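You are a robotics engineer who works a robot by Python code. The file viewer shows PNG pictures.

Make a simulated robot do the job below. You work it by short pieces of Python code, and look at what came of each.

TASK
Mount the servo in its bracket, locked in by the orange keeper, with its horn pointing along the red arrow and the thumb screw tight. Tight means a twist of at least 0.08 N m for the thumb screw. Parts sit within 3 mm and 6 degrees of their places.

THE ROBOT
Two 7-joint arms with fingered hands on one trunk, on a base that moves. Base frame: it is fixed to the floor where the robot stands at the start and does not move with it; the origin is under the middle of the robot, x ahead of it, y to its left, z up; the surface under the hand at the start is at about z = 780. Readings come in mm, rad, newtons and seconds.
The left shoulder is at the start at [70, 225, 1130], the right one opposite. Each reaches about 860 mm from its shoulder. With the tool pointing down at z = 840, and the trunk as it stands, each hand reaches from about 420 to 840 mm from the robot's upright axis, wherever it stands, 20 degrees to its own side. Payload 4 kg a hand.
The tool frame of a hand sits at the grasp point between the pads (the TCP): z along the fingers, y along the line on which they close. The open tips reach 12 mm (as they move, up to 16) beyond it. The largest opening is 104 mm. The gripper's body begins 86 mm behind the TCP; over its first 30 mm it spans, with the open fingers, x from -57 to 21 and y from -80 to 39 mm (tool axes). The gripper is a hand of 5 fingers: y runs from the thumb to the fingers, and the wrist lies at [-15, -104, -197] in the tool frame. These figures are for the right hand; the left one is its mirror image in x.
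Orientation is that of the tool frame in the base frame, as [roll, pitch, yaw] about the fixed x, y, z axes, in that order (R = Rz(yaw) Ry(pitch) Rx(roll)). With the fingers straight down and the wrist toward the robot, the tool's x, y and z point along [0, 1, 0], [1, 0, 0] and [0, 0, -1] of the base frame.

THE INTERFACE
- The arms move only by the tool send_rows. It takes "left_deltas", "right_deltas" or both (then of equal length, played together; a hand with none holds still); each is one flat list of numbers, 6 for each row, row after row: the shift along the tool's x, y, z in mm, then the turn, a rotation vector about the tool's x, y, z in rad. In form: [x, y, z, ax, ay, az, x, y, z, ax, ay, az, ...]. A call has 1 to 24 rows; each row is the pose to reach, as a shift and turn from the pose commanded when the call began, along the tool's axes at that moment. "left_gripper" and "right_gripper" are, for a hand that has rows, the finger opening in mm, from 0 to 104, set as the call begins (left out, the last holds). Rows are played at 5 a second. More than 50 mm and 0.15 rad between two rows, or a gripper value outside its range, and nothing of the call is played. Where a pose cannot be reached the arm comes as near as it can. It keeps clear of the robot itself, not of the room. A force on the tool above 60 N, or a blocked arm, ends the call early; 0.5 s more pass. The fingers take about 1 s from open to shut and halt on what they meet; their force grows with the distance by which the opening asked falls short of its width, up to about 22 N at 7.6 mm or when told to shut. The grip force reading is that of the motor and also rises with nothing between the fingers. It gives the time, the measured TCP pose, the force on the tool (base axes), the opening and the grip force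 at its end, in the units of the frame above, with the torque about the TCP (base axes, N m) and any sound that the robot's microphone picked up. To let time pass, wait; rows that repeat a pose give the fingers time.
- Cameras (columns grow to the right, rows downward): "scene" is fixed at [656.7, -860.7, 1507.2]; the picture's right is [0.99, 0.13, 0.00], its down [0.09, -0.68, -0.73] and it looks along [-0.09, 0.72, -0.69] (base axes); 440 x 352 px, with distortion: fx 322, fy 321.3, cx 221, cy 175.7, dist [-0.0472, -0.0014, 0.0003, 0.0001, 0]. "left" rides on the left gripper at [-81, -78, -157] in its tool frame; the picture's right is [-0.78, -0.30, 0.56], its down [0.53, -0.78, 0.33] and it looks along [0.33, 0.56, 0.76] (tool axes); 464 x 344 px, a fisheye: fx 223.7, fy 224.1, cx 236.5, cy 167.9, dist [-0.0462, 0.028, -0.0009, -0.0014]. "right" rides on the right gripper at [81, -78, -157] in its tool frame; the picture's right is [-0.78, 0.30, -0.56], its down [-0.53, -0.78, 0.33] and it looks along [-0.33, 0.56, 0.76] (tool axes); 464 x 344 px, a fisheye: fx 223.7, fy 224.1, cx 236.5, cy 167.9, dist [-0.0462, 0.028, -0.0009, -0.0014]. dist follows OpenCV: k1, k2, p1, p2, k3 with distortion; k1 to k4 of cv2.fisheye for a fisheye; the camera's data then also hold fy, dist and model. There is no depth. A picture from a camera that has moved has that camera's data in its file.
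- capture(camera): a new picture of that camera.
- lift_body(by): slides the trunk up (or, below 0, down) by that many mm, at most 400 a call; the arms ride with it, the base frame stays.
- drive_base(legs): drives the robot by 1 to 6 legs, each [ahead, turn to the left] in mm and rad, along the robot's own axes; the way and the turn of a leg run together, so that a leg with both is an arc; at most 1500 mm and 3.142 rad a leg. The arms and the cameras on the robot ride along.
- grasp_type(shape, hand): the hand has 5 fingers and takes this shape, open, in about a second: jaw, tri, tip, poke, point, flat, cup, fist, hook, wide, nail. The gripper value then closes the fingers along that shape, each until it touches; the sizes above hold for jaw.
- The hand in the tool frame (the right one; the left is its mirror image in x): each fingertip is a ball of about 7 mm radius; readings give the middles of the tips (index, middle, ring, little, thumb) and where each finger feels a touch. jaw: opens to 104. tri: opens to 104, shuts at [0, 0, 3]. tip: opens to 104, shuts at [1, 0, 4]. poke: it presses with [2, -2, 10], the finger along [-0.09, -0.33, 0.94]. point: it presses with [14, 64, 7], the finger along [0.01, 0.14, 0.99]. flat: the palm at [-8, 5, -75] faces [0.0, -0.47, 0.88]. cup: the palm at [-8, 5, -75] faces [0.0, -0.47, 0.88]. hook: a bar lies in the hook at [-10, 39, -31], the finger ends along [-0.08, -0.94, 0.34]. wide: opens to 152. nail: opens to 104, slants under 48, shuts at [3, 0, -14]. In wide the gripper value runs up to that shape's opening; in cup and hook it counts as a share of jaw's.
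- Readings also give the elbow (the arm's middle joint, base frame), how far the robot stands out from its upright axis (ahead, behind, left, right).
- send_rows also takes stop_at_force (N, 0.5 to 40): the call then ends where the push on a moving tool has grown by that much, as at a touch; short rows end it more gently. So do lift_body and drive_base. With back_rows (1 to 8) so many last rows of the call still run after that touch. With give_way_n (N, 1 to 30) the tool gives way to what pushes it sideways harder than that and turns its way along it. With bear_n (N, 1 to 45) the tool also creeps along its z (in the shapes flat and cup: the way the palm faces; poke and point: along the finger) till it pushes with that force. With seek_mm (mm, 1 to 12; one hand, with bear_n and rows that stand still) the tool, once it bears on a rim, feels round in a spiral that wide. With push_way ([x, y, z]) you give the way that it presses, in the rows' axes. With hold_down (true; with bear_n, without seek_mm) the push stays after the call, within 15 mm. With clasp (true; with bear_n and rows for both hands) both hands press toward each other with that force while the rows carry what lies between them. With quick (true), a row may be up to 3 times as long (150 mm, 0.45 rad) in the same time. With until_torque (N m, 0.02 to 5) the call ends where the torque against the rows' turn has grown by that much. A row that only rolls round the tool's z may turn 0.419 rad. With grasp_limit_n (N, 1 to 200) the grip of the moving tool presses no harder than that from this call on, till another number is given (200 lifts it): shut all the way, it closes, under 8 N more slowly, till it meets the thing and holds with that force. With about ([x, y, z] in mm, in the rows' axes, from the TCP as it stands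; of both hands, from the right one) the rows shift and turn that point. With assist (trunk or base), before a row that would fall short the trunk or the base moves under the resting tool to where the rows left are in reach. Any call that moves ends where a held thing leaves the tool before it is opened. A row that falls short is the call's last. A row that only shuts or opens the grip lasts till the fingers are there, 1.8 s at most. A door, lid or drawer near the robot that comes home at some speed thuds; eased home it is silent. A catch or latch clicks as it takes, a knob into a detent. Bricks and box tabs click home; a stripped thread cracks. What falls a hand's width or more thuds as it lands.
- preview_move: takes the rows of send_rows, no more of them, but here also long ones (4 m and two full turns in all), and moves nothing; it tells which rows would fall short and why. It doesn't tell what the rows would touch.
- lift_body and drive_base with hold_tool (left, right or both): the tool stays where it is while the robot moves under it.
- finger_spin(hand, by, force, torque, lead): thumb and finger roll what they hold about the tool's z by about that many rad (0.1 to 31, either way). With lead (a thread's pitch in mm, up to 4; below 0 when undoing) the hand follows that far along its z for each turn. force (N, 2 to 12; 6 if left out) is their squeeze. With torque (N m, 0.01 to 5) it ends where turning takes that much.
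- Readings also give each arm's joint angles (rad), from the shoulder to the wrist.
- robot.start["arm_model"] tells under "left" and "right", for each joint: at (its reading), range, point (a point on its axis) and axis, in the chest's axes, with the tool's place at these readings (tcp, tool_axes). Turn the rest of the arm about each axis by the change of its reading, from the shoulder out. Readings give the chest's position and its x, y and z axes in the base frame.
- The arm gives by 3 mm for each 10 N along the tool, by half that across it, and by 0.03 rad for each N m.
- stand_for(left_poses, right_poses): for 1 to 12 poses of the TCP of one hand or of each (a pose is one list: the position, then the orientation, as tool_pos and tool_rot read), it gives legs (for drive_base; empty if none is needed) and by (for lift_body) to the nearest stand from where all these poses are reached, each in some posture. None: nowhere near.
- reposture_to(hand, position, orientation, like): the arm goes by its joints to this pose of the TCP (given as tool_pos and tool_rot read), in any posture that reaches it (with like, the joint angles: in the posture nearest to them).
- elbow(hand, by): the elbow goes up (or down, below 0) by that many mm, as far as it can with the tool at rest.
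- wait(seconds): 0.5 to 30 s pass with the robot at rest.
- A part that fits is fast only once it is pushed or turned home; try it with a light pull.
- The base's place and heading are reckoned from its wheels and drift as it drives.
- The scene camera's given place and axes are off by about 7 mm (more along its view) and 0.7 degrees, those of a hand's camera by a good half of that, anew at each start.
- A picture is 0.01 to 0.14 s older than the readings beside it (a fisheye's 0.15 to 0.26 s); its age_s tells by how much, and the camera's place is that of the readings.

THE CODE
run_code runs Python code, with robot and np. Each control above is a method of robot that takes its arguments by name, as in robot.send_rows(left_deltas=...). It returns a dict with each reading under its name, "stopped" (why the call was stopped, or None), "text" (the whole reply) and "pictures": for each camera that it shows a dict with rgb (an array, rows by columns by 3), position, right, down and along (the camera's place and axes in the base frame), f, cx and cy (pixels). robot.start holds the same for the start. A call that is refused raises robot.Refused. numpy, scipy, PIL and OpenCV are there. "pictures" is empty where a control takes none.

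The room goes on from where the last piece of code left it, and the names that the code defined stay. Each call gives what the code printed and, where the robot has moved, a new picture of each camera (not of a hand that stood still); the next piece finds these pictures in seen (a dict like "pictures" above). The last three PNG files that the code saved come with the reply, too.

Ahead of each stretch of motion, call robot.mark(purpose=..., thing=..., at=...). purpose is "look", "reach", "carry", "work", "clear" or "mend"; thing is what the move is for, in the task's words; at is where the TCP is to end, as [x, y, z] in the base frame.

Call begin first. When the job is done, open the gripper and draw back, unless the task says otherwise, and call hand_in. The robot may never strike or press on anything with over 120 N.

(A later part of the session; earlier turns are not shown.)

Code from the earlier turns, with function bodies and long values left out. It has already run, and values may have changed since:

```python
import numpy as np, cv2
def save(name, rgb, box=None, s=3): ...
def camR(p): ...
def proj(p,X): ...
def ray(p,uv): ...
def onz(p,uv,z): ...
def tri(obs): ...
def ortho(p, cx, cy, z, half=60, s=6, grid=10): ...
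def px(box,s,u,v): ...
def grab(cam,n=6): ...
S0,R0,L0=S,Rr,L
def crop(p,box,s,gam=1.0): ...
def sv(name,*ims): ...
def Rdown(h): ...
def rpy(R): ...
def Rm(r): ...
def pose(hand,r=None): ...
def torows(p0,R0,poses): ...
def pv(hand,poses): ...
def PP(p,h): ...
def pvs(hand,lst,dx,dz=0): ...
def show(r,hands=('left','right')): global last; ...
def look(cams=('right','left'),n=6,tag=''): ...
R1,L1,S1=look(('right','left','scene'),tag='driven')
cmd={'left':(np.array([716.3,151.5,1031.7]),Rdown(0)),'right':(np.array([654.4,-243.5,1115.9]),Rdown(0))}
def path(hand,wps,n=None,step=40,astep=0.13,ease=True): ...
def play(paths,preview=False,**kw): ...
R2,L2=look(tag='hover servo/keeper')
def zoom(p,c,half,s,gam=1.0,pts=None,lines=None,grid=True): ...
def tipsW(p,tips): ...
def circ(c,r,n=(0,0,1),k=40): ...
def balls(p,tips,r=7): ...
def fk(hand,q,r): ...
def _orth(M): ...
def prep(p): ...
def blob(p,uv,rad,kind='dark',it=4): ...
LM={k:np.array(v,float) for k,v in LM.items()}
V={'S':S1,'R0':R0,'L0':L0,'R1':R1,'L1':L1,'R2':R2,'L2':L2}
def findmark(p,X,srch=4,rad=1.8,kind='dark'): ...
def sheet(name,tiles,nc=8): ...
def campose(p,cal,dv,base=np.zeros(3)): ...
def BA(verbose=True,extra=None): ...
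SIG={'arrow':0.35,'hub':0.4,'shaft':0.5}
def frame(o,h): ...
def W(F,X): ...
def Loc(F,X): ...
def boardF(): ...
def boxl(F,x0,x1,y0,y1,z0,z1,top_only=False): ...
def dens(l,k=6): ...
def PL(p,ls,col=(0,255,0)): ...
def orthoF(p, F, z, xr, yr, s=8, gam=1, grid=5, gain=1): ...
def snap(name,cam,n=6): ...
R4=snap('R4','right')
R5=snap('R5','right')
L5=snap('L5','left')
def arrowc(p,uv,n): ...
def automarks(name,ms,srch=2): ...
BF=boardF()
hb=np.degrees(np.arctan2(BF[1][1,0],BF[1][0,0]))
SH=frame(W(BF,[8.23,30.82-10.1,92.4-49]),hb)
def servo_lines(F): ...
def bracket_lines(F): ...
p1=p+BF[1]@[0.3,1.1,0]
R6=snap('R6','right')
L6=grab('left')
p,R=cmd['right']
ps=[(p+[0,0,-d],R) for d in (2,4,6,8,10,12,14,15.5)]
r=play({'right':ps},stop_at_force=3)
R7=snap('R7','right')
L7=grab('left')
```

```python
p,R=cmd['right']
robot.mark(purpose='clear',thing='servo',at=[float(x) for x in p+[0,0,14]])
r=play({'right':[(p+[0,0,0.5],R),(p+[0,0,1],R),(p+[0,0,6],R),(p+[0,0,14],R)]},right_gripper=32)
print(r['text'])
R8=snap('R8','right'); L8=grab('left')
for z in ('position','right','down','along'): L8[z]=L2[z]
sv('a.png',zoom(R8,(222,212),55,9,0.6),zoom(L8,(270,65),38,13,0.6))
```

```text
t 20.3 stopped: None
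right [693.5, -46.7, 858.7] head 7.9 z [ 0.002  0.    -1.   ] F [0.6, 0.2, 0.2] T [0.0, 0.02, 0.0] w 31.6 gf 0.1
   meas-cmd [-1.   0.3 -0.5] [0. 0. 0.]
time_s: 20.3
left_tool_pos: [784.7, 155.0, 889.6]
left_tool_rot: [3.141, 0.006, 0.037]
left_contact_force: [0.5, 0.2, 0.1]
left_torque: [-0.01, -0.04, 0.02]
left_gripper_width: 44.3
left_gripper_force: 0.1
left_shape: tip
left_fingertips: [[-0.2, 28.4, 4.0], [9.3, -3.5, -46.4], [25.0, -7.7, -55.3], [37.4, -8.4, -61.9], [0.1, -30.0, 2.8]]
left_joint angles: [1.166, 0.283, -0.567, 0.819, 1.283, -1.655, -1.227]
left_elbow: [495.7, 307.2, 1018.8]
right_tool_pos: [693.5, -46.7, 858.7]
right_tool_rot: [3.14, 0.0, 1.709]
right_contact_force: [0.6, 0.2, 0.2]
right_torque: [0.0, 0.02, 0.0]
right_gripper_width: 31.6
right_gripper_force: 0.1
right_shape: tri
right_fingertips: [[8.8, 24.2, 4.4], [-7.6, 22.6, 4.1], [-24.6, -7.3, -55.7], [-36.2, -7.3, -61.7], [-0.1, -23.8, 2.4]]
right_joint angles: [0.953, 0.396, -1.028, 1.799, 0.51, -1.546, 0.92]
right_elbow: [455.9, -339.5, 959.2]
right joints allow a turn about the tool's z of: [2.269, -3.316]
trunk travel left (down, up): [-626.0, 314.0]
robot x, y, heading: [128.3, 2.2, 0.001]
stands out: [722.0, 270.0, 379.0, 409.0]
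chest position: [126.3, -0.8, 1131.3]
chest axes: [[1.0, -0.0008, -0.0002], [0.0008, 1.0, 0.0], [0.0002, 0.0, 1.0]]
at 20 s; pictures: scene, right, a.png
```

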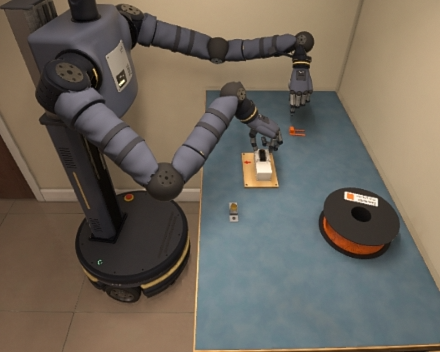

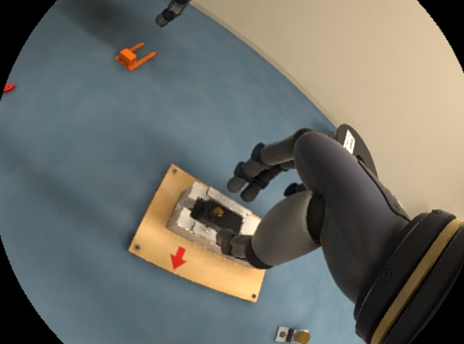

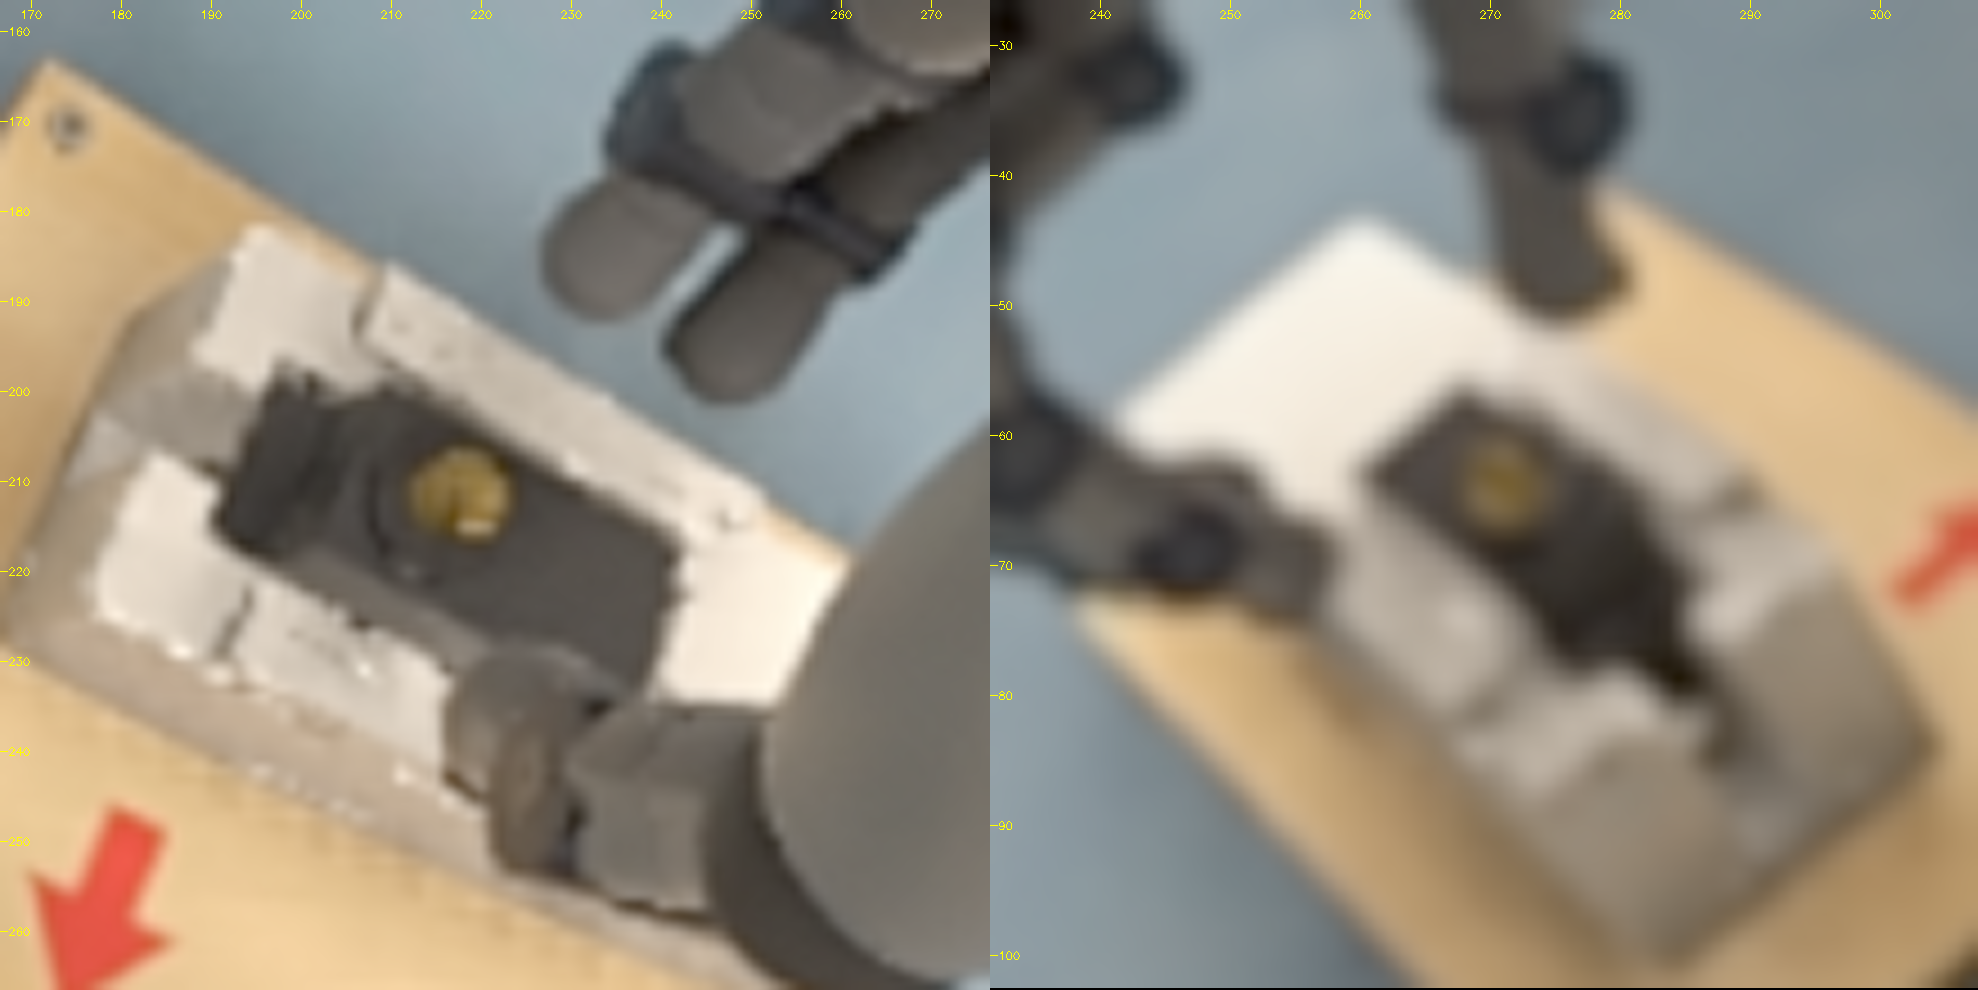

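```python
for k in ('R7',): V.pop(k,None)
t=automarks('R6',['h1','h2','h4','s1','arrow'])+automarks('R8',['h1','h2','h4','s1','arrow'])
sheet('c.png',t,5)
R8['tipobs']=[(0,(234.0,184.7)),(1,(247.7,194.2))]
R8['obs']['shaftS']=np.array([218.8,211.4]); L2['obs']['shaftS']=blob(L8,(271,64),4,'yellow')+[-0.1,-0.5]; LM['shaftS']=W(BF,[8.5,32,55]); SIG['shaftS']=0.4
BA(False)
for q in (L5,L6,L7,L8):
    for z in ('position','right','down','along'): q[z]=L2[z]
BF=boardF(); hb=np.degrees(np.arctan2(BF[1][1,0],BF[1][0,0])); print('shaft in board',Loc(BF,LM['shaftS']),Loc(BF,LM['shaftH']),Loc(BF,R8['tp']),Loc(BF,R6['tp']),Loc(BF,R5['tp']))
sheet('a.png',[orthoF(p,BF,35,(-20,40),(-30,65),10,0.7) for p in (R8,L8,L2,R5)],2)
```

```text
cost 29.9 base [ 1.271  0.267 -0.002]
right [1.5 3.3 1.9] [ 0.0034 -0.0041 -0.0001] sd [0.7 0.6 0.9]
left [0.6 2.7 3.4] [-0.0006  0.011  -0.0008] sd [1.2 1.  1.1]
scene [ 2.6 -3.6  0. ] [-0.0084 -0.0073 -0.0006] sd [3.7 2.5 4.3]
h1 [629.7  -2.5 791.4] [0.6 0.6 1. ]
h2 [ 650.7 -150.7  791.4] [0.6 0.6 1. ]
h3 [ 742.8 -137.7  791.4] [0.7 0.6 1. ]
h4 [721.9  10.6 791.4] [0.6 0.5 1. ]
s1 [ 616.6 -233.3  786.1] [0.7 0.7 1. ]
s2 [ 624.6 -284.2  786.1] [0.7 0.7 1. ]
arrow [645.  -43.6 791. ] [0.6 0.6 1.1]
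hub [626.8 258.9 790.9] [1.  1.1 2.1]
shaft [ 680.  -511.5  830.6] [1.1 0.7 1.7]
c1 [ 704.  -532.9  821. ] [2.5 1.2 3.7]
c2 [ 679.7 -492.   811.2] [2.3 0.8 4.2]
c3 [ 669.  -508.5  776.4] [2.9 1.1 7.1]
c4 [ 684.6 -498.5  820.6] [2.2 0.8 3.8]
shaftH [690.1 -38.5 883.8] [0.8 0.7 1.2]
shaftS [690.7 -37.8 845. ] [0.8 0.8 1.3]
shaft in board [ 8.82945122 31.32973686 53.55562812] [ 8.15434866 30.72066581 92.42036978] [11.49325958 21.92499567 65.9202591 ] [10.61551384 21.70133712 56.74293524] [ 9.72757965 20.41207264 81.25847809]
at 20 s; pictures: c.png, a.png
```

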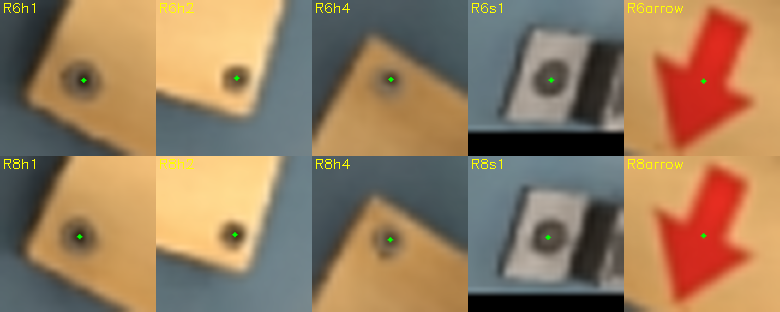

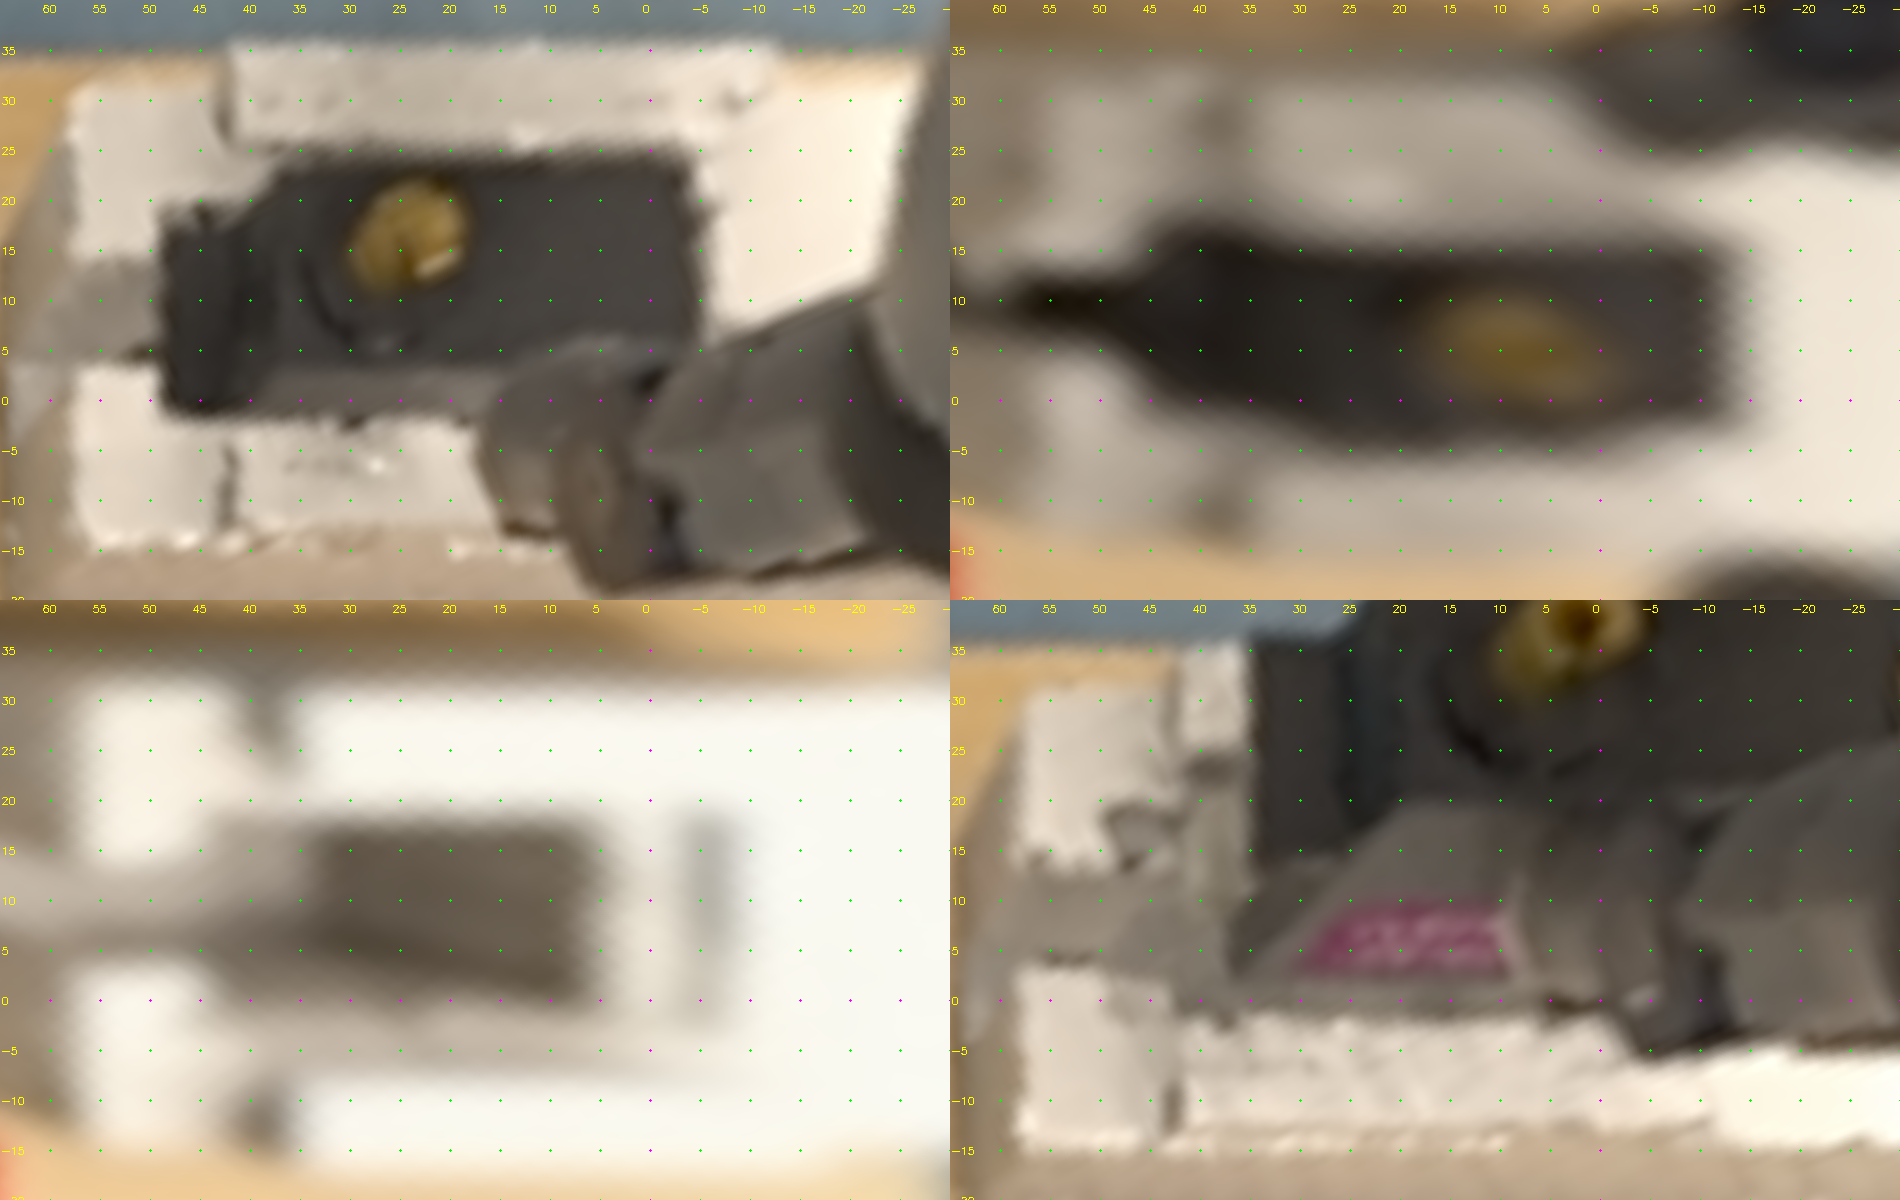

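```python
KF=frame([800,162,782.5],2)
sheet('a.png',[orthoF(p,KF,z,(-20,55),(-28,28),9,1) for z in (3,18) for p in (L2,R8,R5,L1)],4)
HF=frame([626.8,258.9,782.5],-30)
sheet('b.png',[orthoF(p,HF,z,(-14,48),(-20,20),10,0.8) for z in (4,8.5) for p in (L2,R1,R0,L1)],4)
```

```text
at 20 s; pictures: b.png
```

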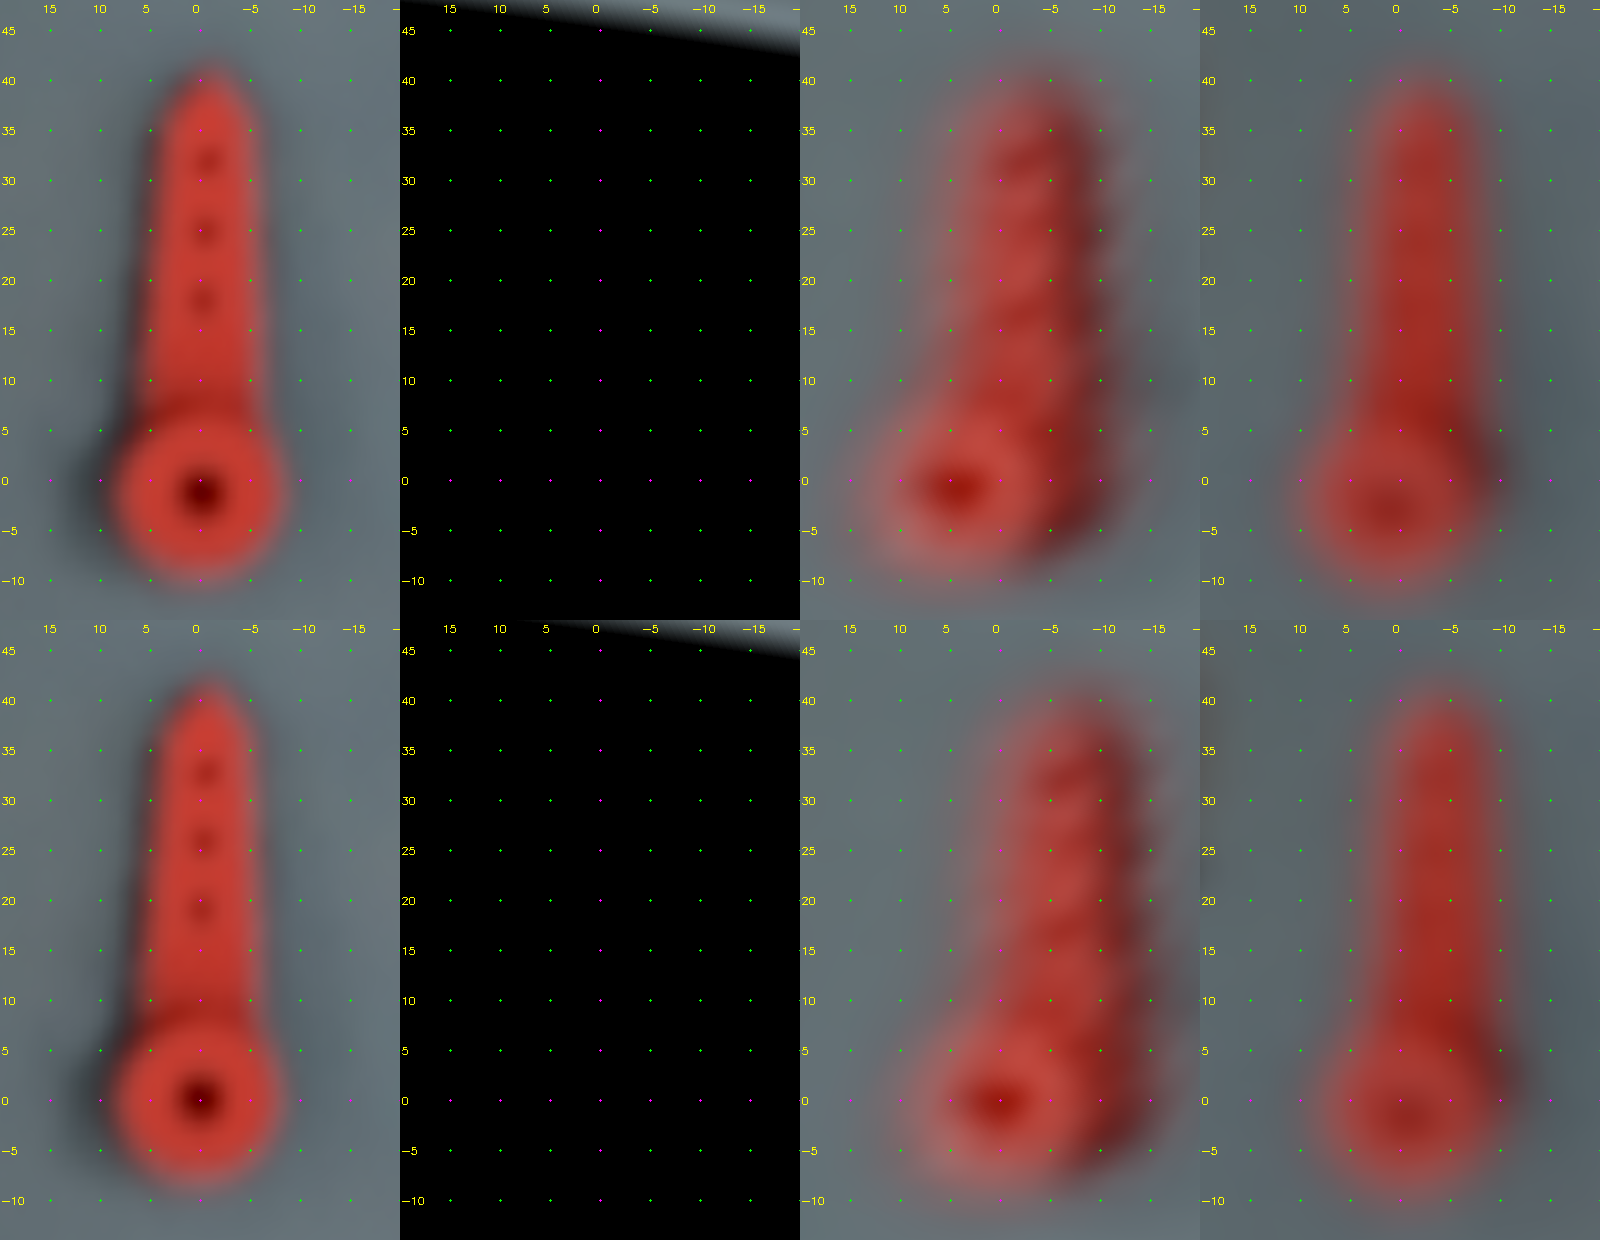

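View /workdir/runs/start0/a.png

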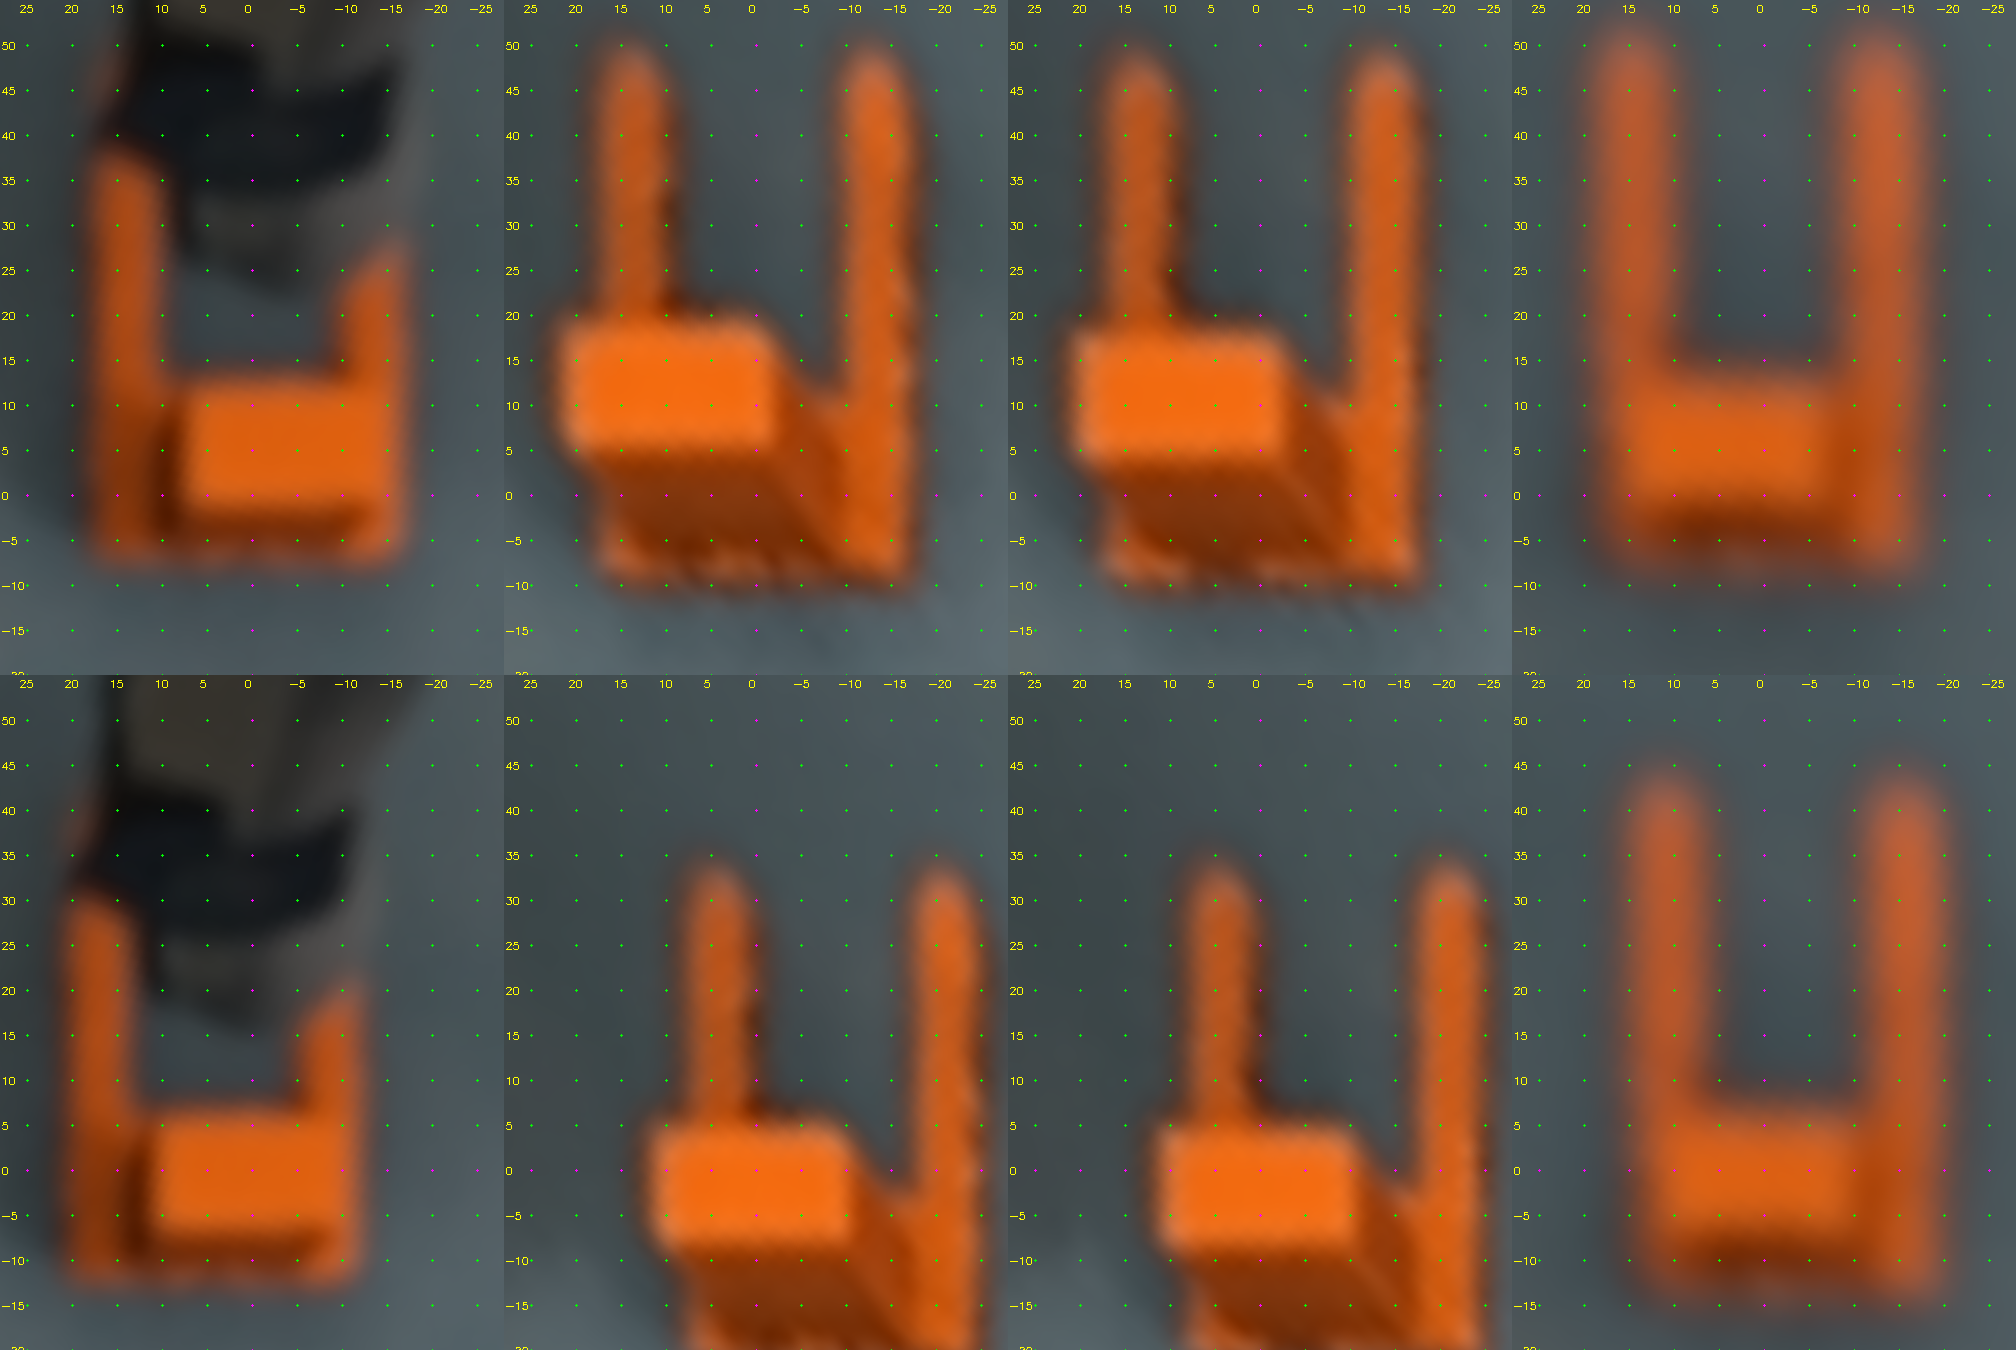

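```python
cmd['right']=((R8['tp']+cmd['right'][0])/2,cmd['right'][1]); cmd['left']=(L2['tp'].copy(),cmd['left'][1])
p=cmd['right'][0]
g=W(KF,[-1.5,-0.4,17.5])
pr=path('right',[(p+[0,-8,30],8),((675,-200,905),18),((640,-400,900),30)],n=13)
pl=path('left',[(g+[0,0,30],-88),(g,-88)],n=8); pl=pl+[pl[-1]]*5
print(play({'right':pr,'left':pl},preview=True))
robot.mark(purpose='reach',thing='orange keeper',at=[float(x) for x in g])
r=play({'right':pr,'left':pl},left_gripper=36)
R9=snap('R9','right'); L9=snap('L9','left'); print(L9['tp'],g,L9['tips'])
def keeper_lines(F):
    o=[[-8,17],[46,17],[52,14.5],[52,12.5],[46,10.3],[9.5,10.3],[9.5,-10.3],[46,-10.3],[52,-12.5],[52,-14.5],[46,-17],[-8,-17],[-8,17]]
    return [W(F,[[x,y,3.3] for x,y in o])]+boxl(F,-6.5,6.5,-11,11,3.3,17)
sv('a.png',zoom(L9,(232,220),50,10,0.7,lines=PL(L9,keeper_lines(KF))+[(b_,(255,0,0)) for b_ in balls(L9,L9['tips'][[0,4]])]),zoom(L9,(232,220),50,10,0.7))
```

```text
every row is in reach
left fingertips at the last pose, as now bent (base frame): [[800.0, 134.0, 795.0], [808.0, 167.0, 846.0], [824.0, 171.0, 854.0], [836.0, 172.0, 861.0], [798.0, 193.0, 796.0]]
right fingertips at the last pose, as now bent (base frame): [[656.0, -381.0, 896.0], [664.0, -396.0, 896.0], [646.0, -426.0, 956.0], [651.0, -436.0, 963.0], [619.0, -413.0, 898.0]]
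t 23.4 stopped: None
right [639.3, -400.0, 900.4] head 29.8 z [ 0.002 -0.    -1.   ] F [-0.1, 0.5, -0.4] T [0.03, 0.03, -0.01] w 31.6 gf 0.1
left [799.9, 164.3, 800.3] head -87.9 z [-0.006 -0.001 -1.   ] F [-0.2, 0.5, -0.5] T [0.0, 0.02, -0.02] w 36.3 gf 0.0
   meas-cmd [-0.7  0.   0.4] [-0.0001 -0.0019 -0.0034]
   meas-cmd [1.4 2.8 0.3] [-0.0008  0.006   0.0021]
[798.57970921 163.12522115 800.16897261] [798.51487356 161.54789442 800.        ] [[ -0.3  25.3   4.4]
 [  9.3  -3.5 -46.4]
 [ 25.3  -7.7 -55.7]
 [ 37.4  -8.4 -61.9]
 [  0.  -25.6   3. ]]
at 23 s; pictures: scene, right, left, a.png
```

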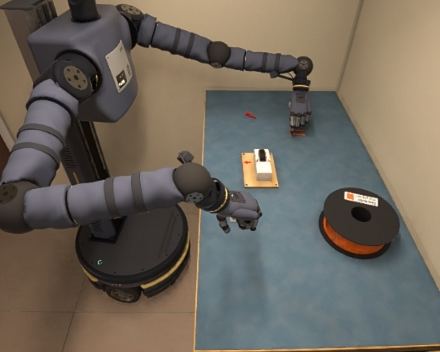

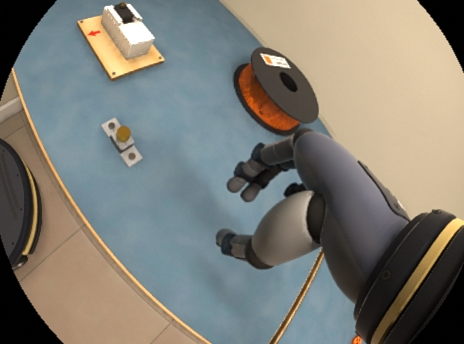

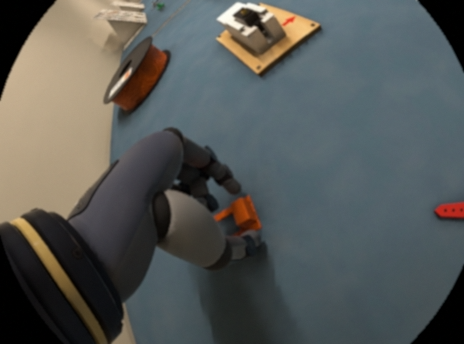

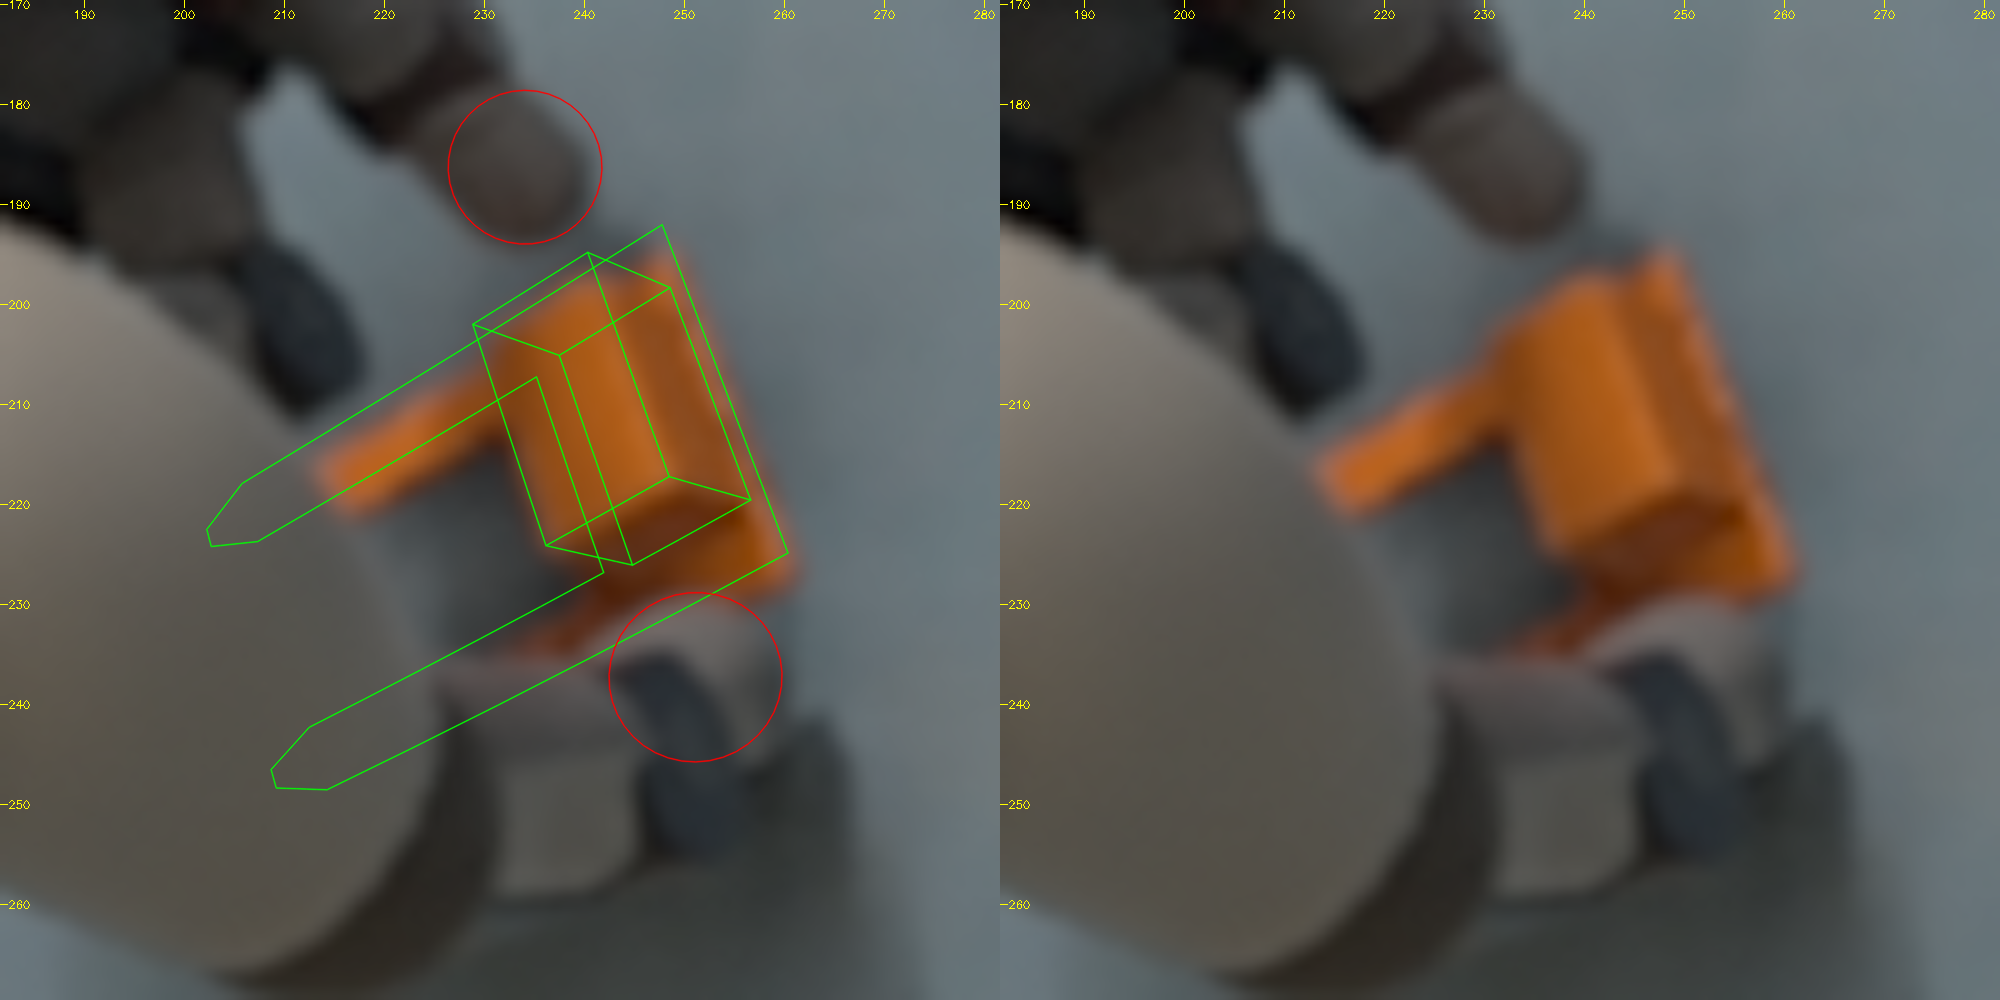

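```python
for k,X in {'R8':(-1.4,0.6,18),'R5':(-1.5,0.3,18),'L2':(0,-0.1,18),'L1':(0,0.3,18)}.items(): V[k]['obs']['knob']=proj(V[k],W(KF,X))
L9['obs']['knob']=np.array([239.2,210.9]); LM['knob']=W(KF,[0,0,17]); SIG['knob']=0.35
t=automarks('L9',['h1','h4','arrow'])+automarks('R9',['h1','h2','h3','s1','s2','arrow']); sheet('c.png',t,9)
L9['tipobs']=[(0,(233.0,186.5)),(4,(251.6,237.5))]
BA()
BF=boardF()
print('knob in tool',((LM['knob']-L9['tp'])@L9['tR']).round(2),L9['tp'])
KF=frame([LM['knob'][0],LM['knob'][1],LM['knob'][2]-17],2)
sv('a.png',zoom(L9,(232,220),50,10,0.7,lines=PL(L9,keeper_lines(KF))+[(b_,(255,0,0)) for b_ in balls(L9,L9['tips'][[0,4]])]),orthoF(L9,KF,3.3,(-20,55),(-28,28),12,0.7))
```

```text
S {'h1': [-0.1, 0.1], 'h2': [0.08, 0.02], 'h3': [0.09, -0.07], 's2': [-0.05, -0.07], 'arrow': [-0.05, -0.05], 'shaft': [-0.01, 0.11]} dv [-0.  0.  0.]
R0 {'h1': [0.02, -0.07], 'h2': [-0.01, -0.04], 'h3': [-0.03, 0.03], 'h4': [-0.0, 0.02], 's1': [0.08, 0.1], 's2': [-0.0, -0.02], 'hub': [-0.08, -0.01], 'arrow': [-0.03, 0.01]} dv [-0.1 -0.3  0.1]
L0 {'h1': [-0.0, -0.04], 'h2': [0.07, -0.06], 'h4': [-0.04, 0.01], 's1': [-0.1, 0.13], 'arrow': [0.01, -0.03]} dv [ 0.3  0.3 -0.2]
R1 {'h1': [0.14, -0.11], 'h2': [0.12, -0.06], 'h3': [0.08, -0.14], 'h4': [-0.09, -0.09], 's1': [-0.29, 0.35], 's2': [0.1, 0.36], 'arrow': [0.03, -0.06]} dv [-0.7 -0.8  0.9]
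L1 {'h1': [-0.1, -0.06], 'h4': [0.04, -0.04], 'h3': [0.01, -0.02], 'arrow': [-0.03, 0.13], 'knob': [0.08, 0.32]} dv [ 0.1  0.3 -0.2]
R2 {'h2': [0.05, -0.04], 'h3': [0.02, -0.01], 's2': [0.02, -0.0], 'shaft': [-0.06, 0.19], 'c1': [-0.15, -0.22], 'c2': [0.01, 0.0], 'c3': [-0.1, -0.08], 'c4': [0.02, 0.01]} dv [-0.   0.5 -0.2]
   tip 0 [0.05 0.15]
   tip 1 [-0.36  0.04]
   tip 4 [0.33 0.39]
L2 {'h1': [-0.18, -0.15], 'h2': [0.09, 0.17], 'h4': [-0.13, -0.08], 'hub': [-0.03, -0.01], 'arrow': [-0.09, -0.09], 'shaftH': [0.23, 0.03], 'shaftS': [0.03, 0.0], 'knob': [0.64, 0.38]} dv [-0.4 -0.1 -0.1]
   tip 0 [0.2  0.56]
R3 {'shaft': [0.05, -0.16], 's2': [-0.06, 0.07], 'c1': [0.1, 0.17], 'c2': [-0.0, -0.0], 'c3': [0.07, 0.07], 'c4': [-0.01, -0.01]} dv [-0.2 -0.7 -0.1]
   tip 0 [ 0.06 -0.61]
   tip 1 [-0.05 -0.61]
   tip 4 [0.07 0.65]
R5 {'h1': [-0.12, -0.01], 'h2': [-0.05, 0.1], 'h4': [-0.06, 0.08], 's1': [0.07, -0.21], 'arrow': [0.01, 0.03], 'shaftH': [0.12, -0.06], 'knob': [0.11, 0.01]} dv [-0.5  0.6 -0.3]
R6 {'h1': [-0.12, -0.07], 'h2': [0.09, 0.14], 'h4': [0.02, 0.16], 's1': [0.05, -0.23], 'arrow': [0.1, -0.07]} dv [ 0.2 -1.   0.1]
R8 {'h1': [-0.06, 0.04], 'h2': [-0.26, -0.06], 'h4': [0.06, 0.07], 's1': [0.15, -0.14], 'arrow': [0.02, -0.09], 'shaftS': [0.02, -0.01], 'knob': [0.19, 0.1]} dv [ 1.3  0.1 -1.9]
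   tip 0 [-0.37 -0.53]
   tip 1 [-0.56  0.33]
R9 {'h1': [-0.02, -0.01], 'h2': [0.02, 0.0], 'h3': [0.14, -0.01], 's1': [-0.32, 0.13], 's2': [0.15, -0.27], 'arrow': [-0.02, -0.01]} dv [0.5 1.5 1. ]
L9 {'knob': [-0.38, -0.13], 'h1': [0.07, -0.06], 'h4': [0.06, 0.1], 'arrow': [0.15, -0.15]} dv [-0.3 -0.1  0.5]
   tip 0 [ 0.81 -0.1 ]
   tip 4 [-0.79 -0.06]
cost 44.1 base [ 1.154  0.053 -0.002]
right [1.3 3.3 2.5] [ 0.0024 -0.0047 -0.0005] sd [0.6 0.6 0.8]
left [0.3 2.9 3.4] [-0.0001  0.0113 -0.0016] sd [1.  0.7 1. ]
scene [ 2.5 -4.4  0.2] [-0.0089 -0.0075 -0.0009] sd [3.7 2.5 4.3]
h1 [630.1  -3.  790.6] [0.5 0.5 0.9]
h2 [ 651.1 -151.3  790.7] [0.6 0.6 0.9]
h3 [ 743.2 -138.2  790.6] [0.6 0.5 0.9]
h4 [722.3  10.2 790.6] [0.6 0.5 0.9]
s1 [ 617.2 -233.8  785.5] [0.6 0.6 0.9]
s2 [ 624.7 -285.   785.4] [0.6 0.6 0.9]
arrow [645.4 -44.1 790.1] [0.6 0.5 1. ]
hub [626.6 258.9 790.3] [1.  0.9 2. ]
shaft [ 680.3 -512.1  829.8] [1.1 0.7 1.7]
c1 [ 704.3 -533.6  820.2] [2.5 1.2 3.6]
c2 [ 680.  -492.6  810.4] [2.3 0.7 4.2]
c3 [ 669.4 -509.2  775.5] [2.9 1.1 7.1]
c4 [ 684.9 -499.2  819.7] [2.2 0.8 3.7]
shaftH [690.4 -38.9 883.2] [0.7 0.7 1.1]
shaftS [691.  -38.2 844.2] [0.7 0.7 1.3]
knob [800.1 162.6 798.5] [0.7 0.6 1.1]
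knob in tool [1.82 0.45 2.14] [798.23793022 163.02032206 800.65162737]
at 23 s; pictures: c.png, a.png
```

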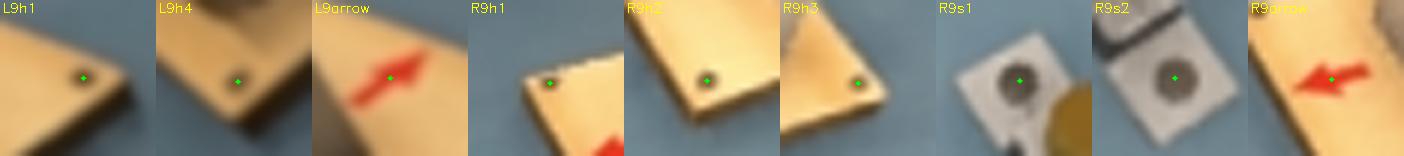

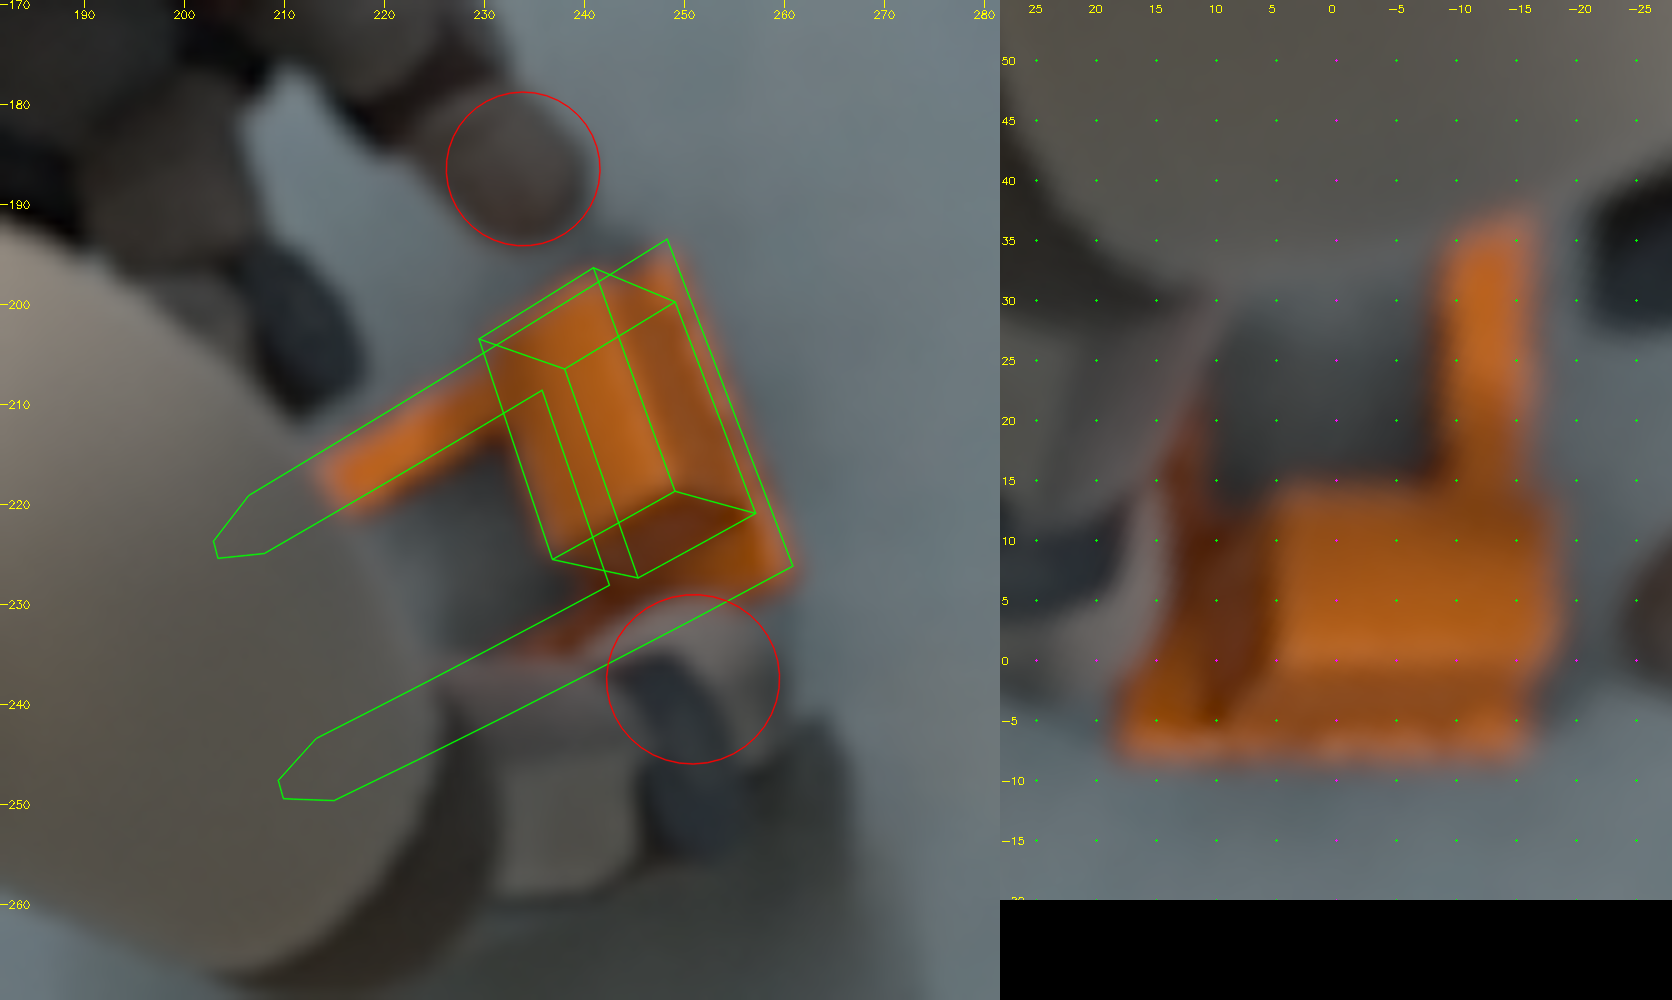

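```python
cmd['left']=(L9['tp'].copy(),cmd['left'][1]); p,R=cmd['left']
g=p+[0.5,-0.3,-3.2]
robot.mark(purpose='reach',thing='orange keeper',at=[float(x) for x in g])
r=play({'left':[(g,R)]},left_gripper=30)
r=play({'left':[(g,R)]*2},left_gripper=0,grasp_limit_n=14)
print(r['left_fingertips'],r['left_touch'])
L10=snap('L10','left')
sv('a.png',zoom(L10,(232,220),50,10,0.7,lines=PL(L10,keeper_lines(KF))+[(b_,(255,0,0)) for b_ in balls(L10,L10['tips'][[0,4]])]),zoom(L10,(232,220),50,10,0.7))
```

```text
t 24.1 stopped: None
left [799.4, 164.7, 795.9] head -87.9 z [-0.004 -0.001 -1.   ] F [-0.4, 0.3, 0.6] T [0.04, 0.0, 0.0] w 29.9 gf 0.1
   meas-cmd [ 0.7  2.  -1.6] [-0.0007  0.004   0.0021]
t 25.6 stopped: None
left [799.3, 164.6, 795.8] head -87.9 z [-0.006 -0.001 -1.   ] F [-0.8, 0.6, 0.1] T [0.03, 0.01, 0.04] w 18.9 gf 14.2
   meas-cmd [ 0.6  1.9 -1.7] [-0.0008  0.006   0.0021]
[[1.4, 15.6, 3.2], [8.4, -2.6, -54.0], [25.7, -6.8, -61.4], [36.5, -7.1, -66.8], [-0.6, -16.5, 3.1]] [[-0.2, 11.3, 4.7], None, None, None, [0.4, -10.6, 3.3]]
at 26 s; pictures: scene, left, a.png
```

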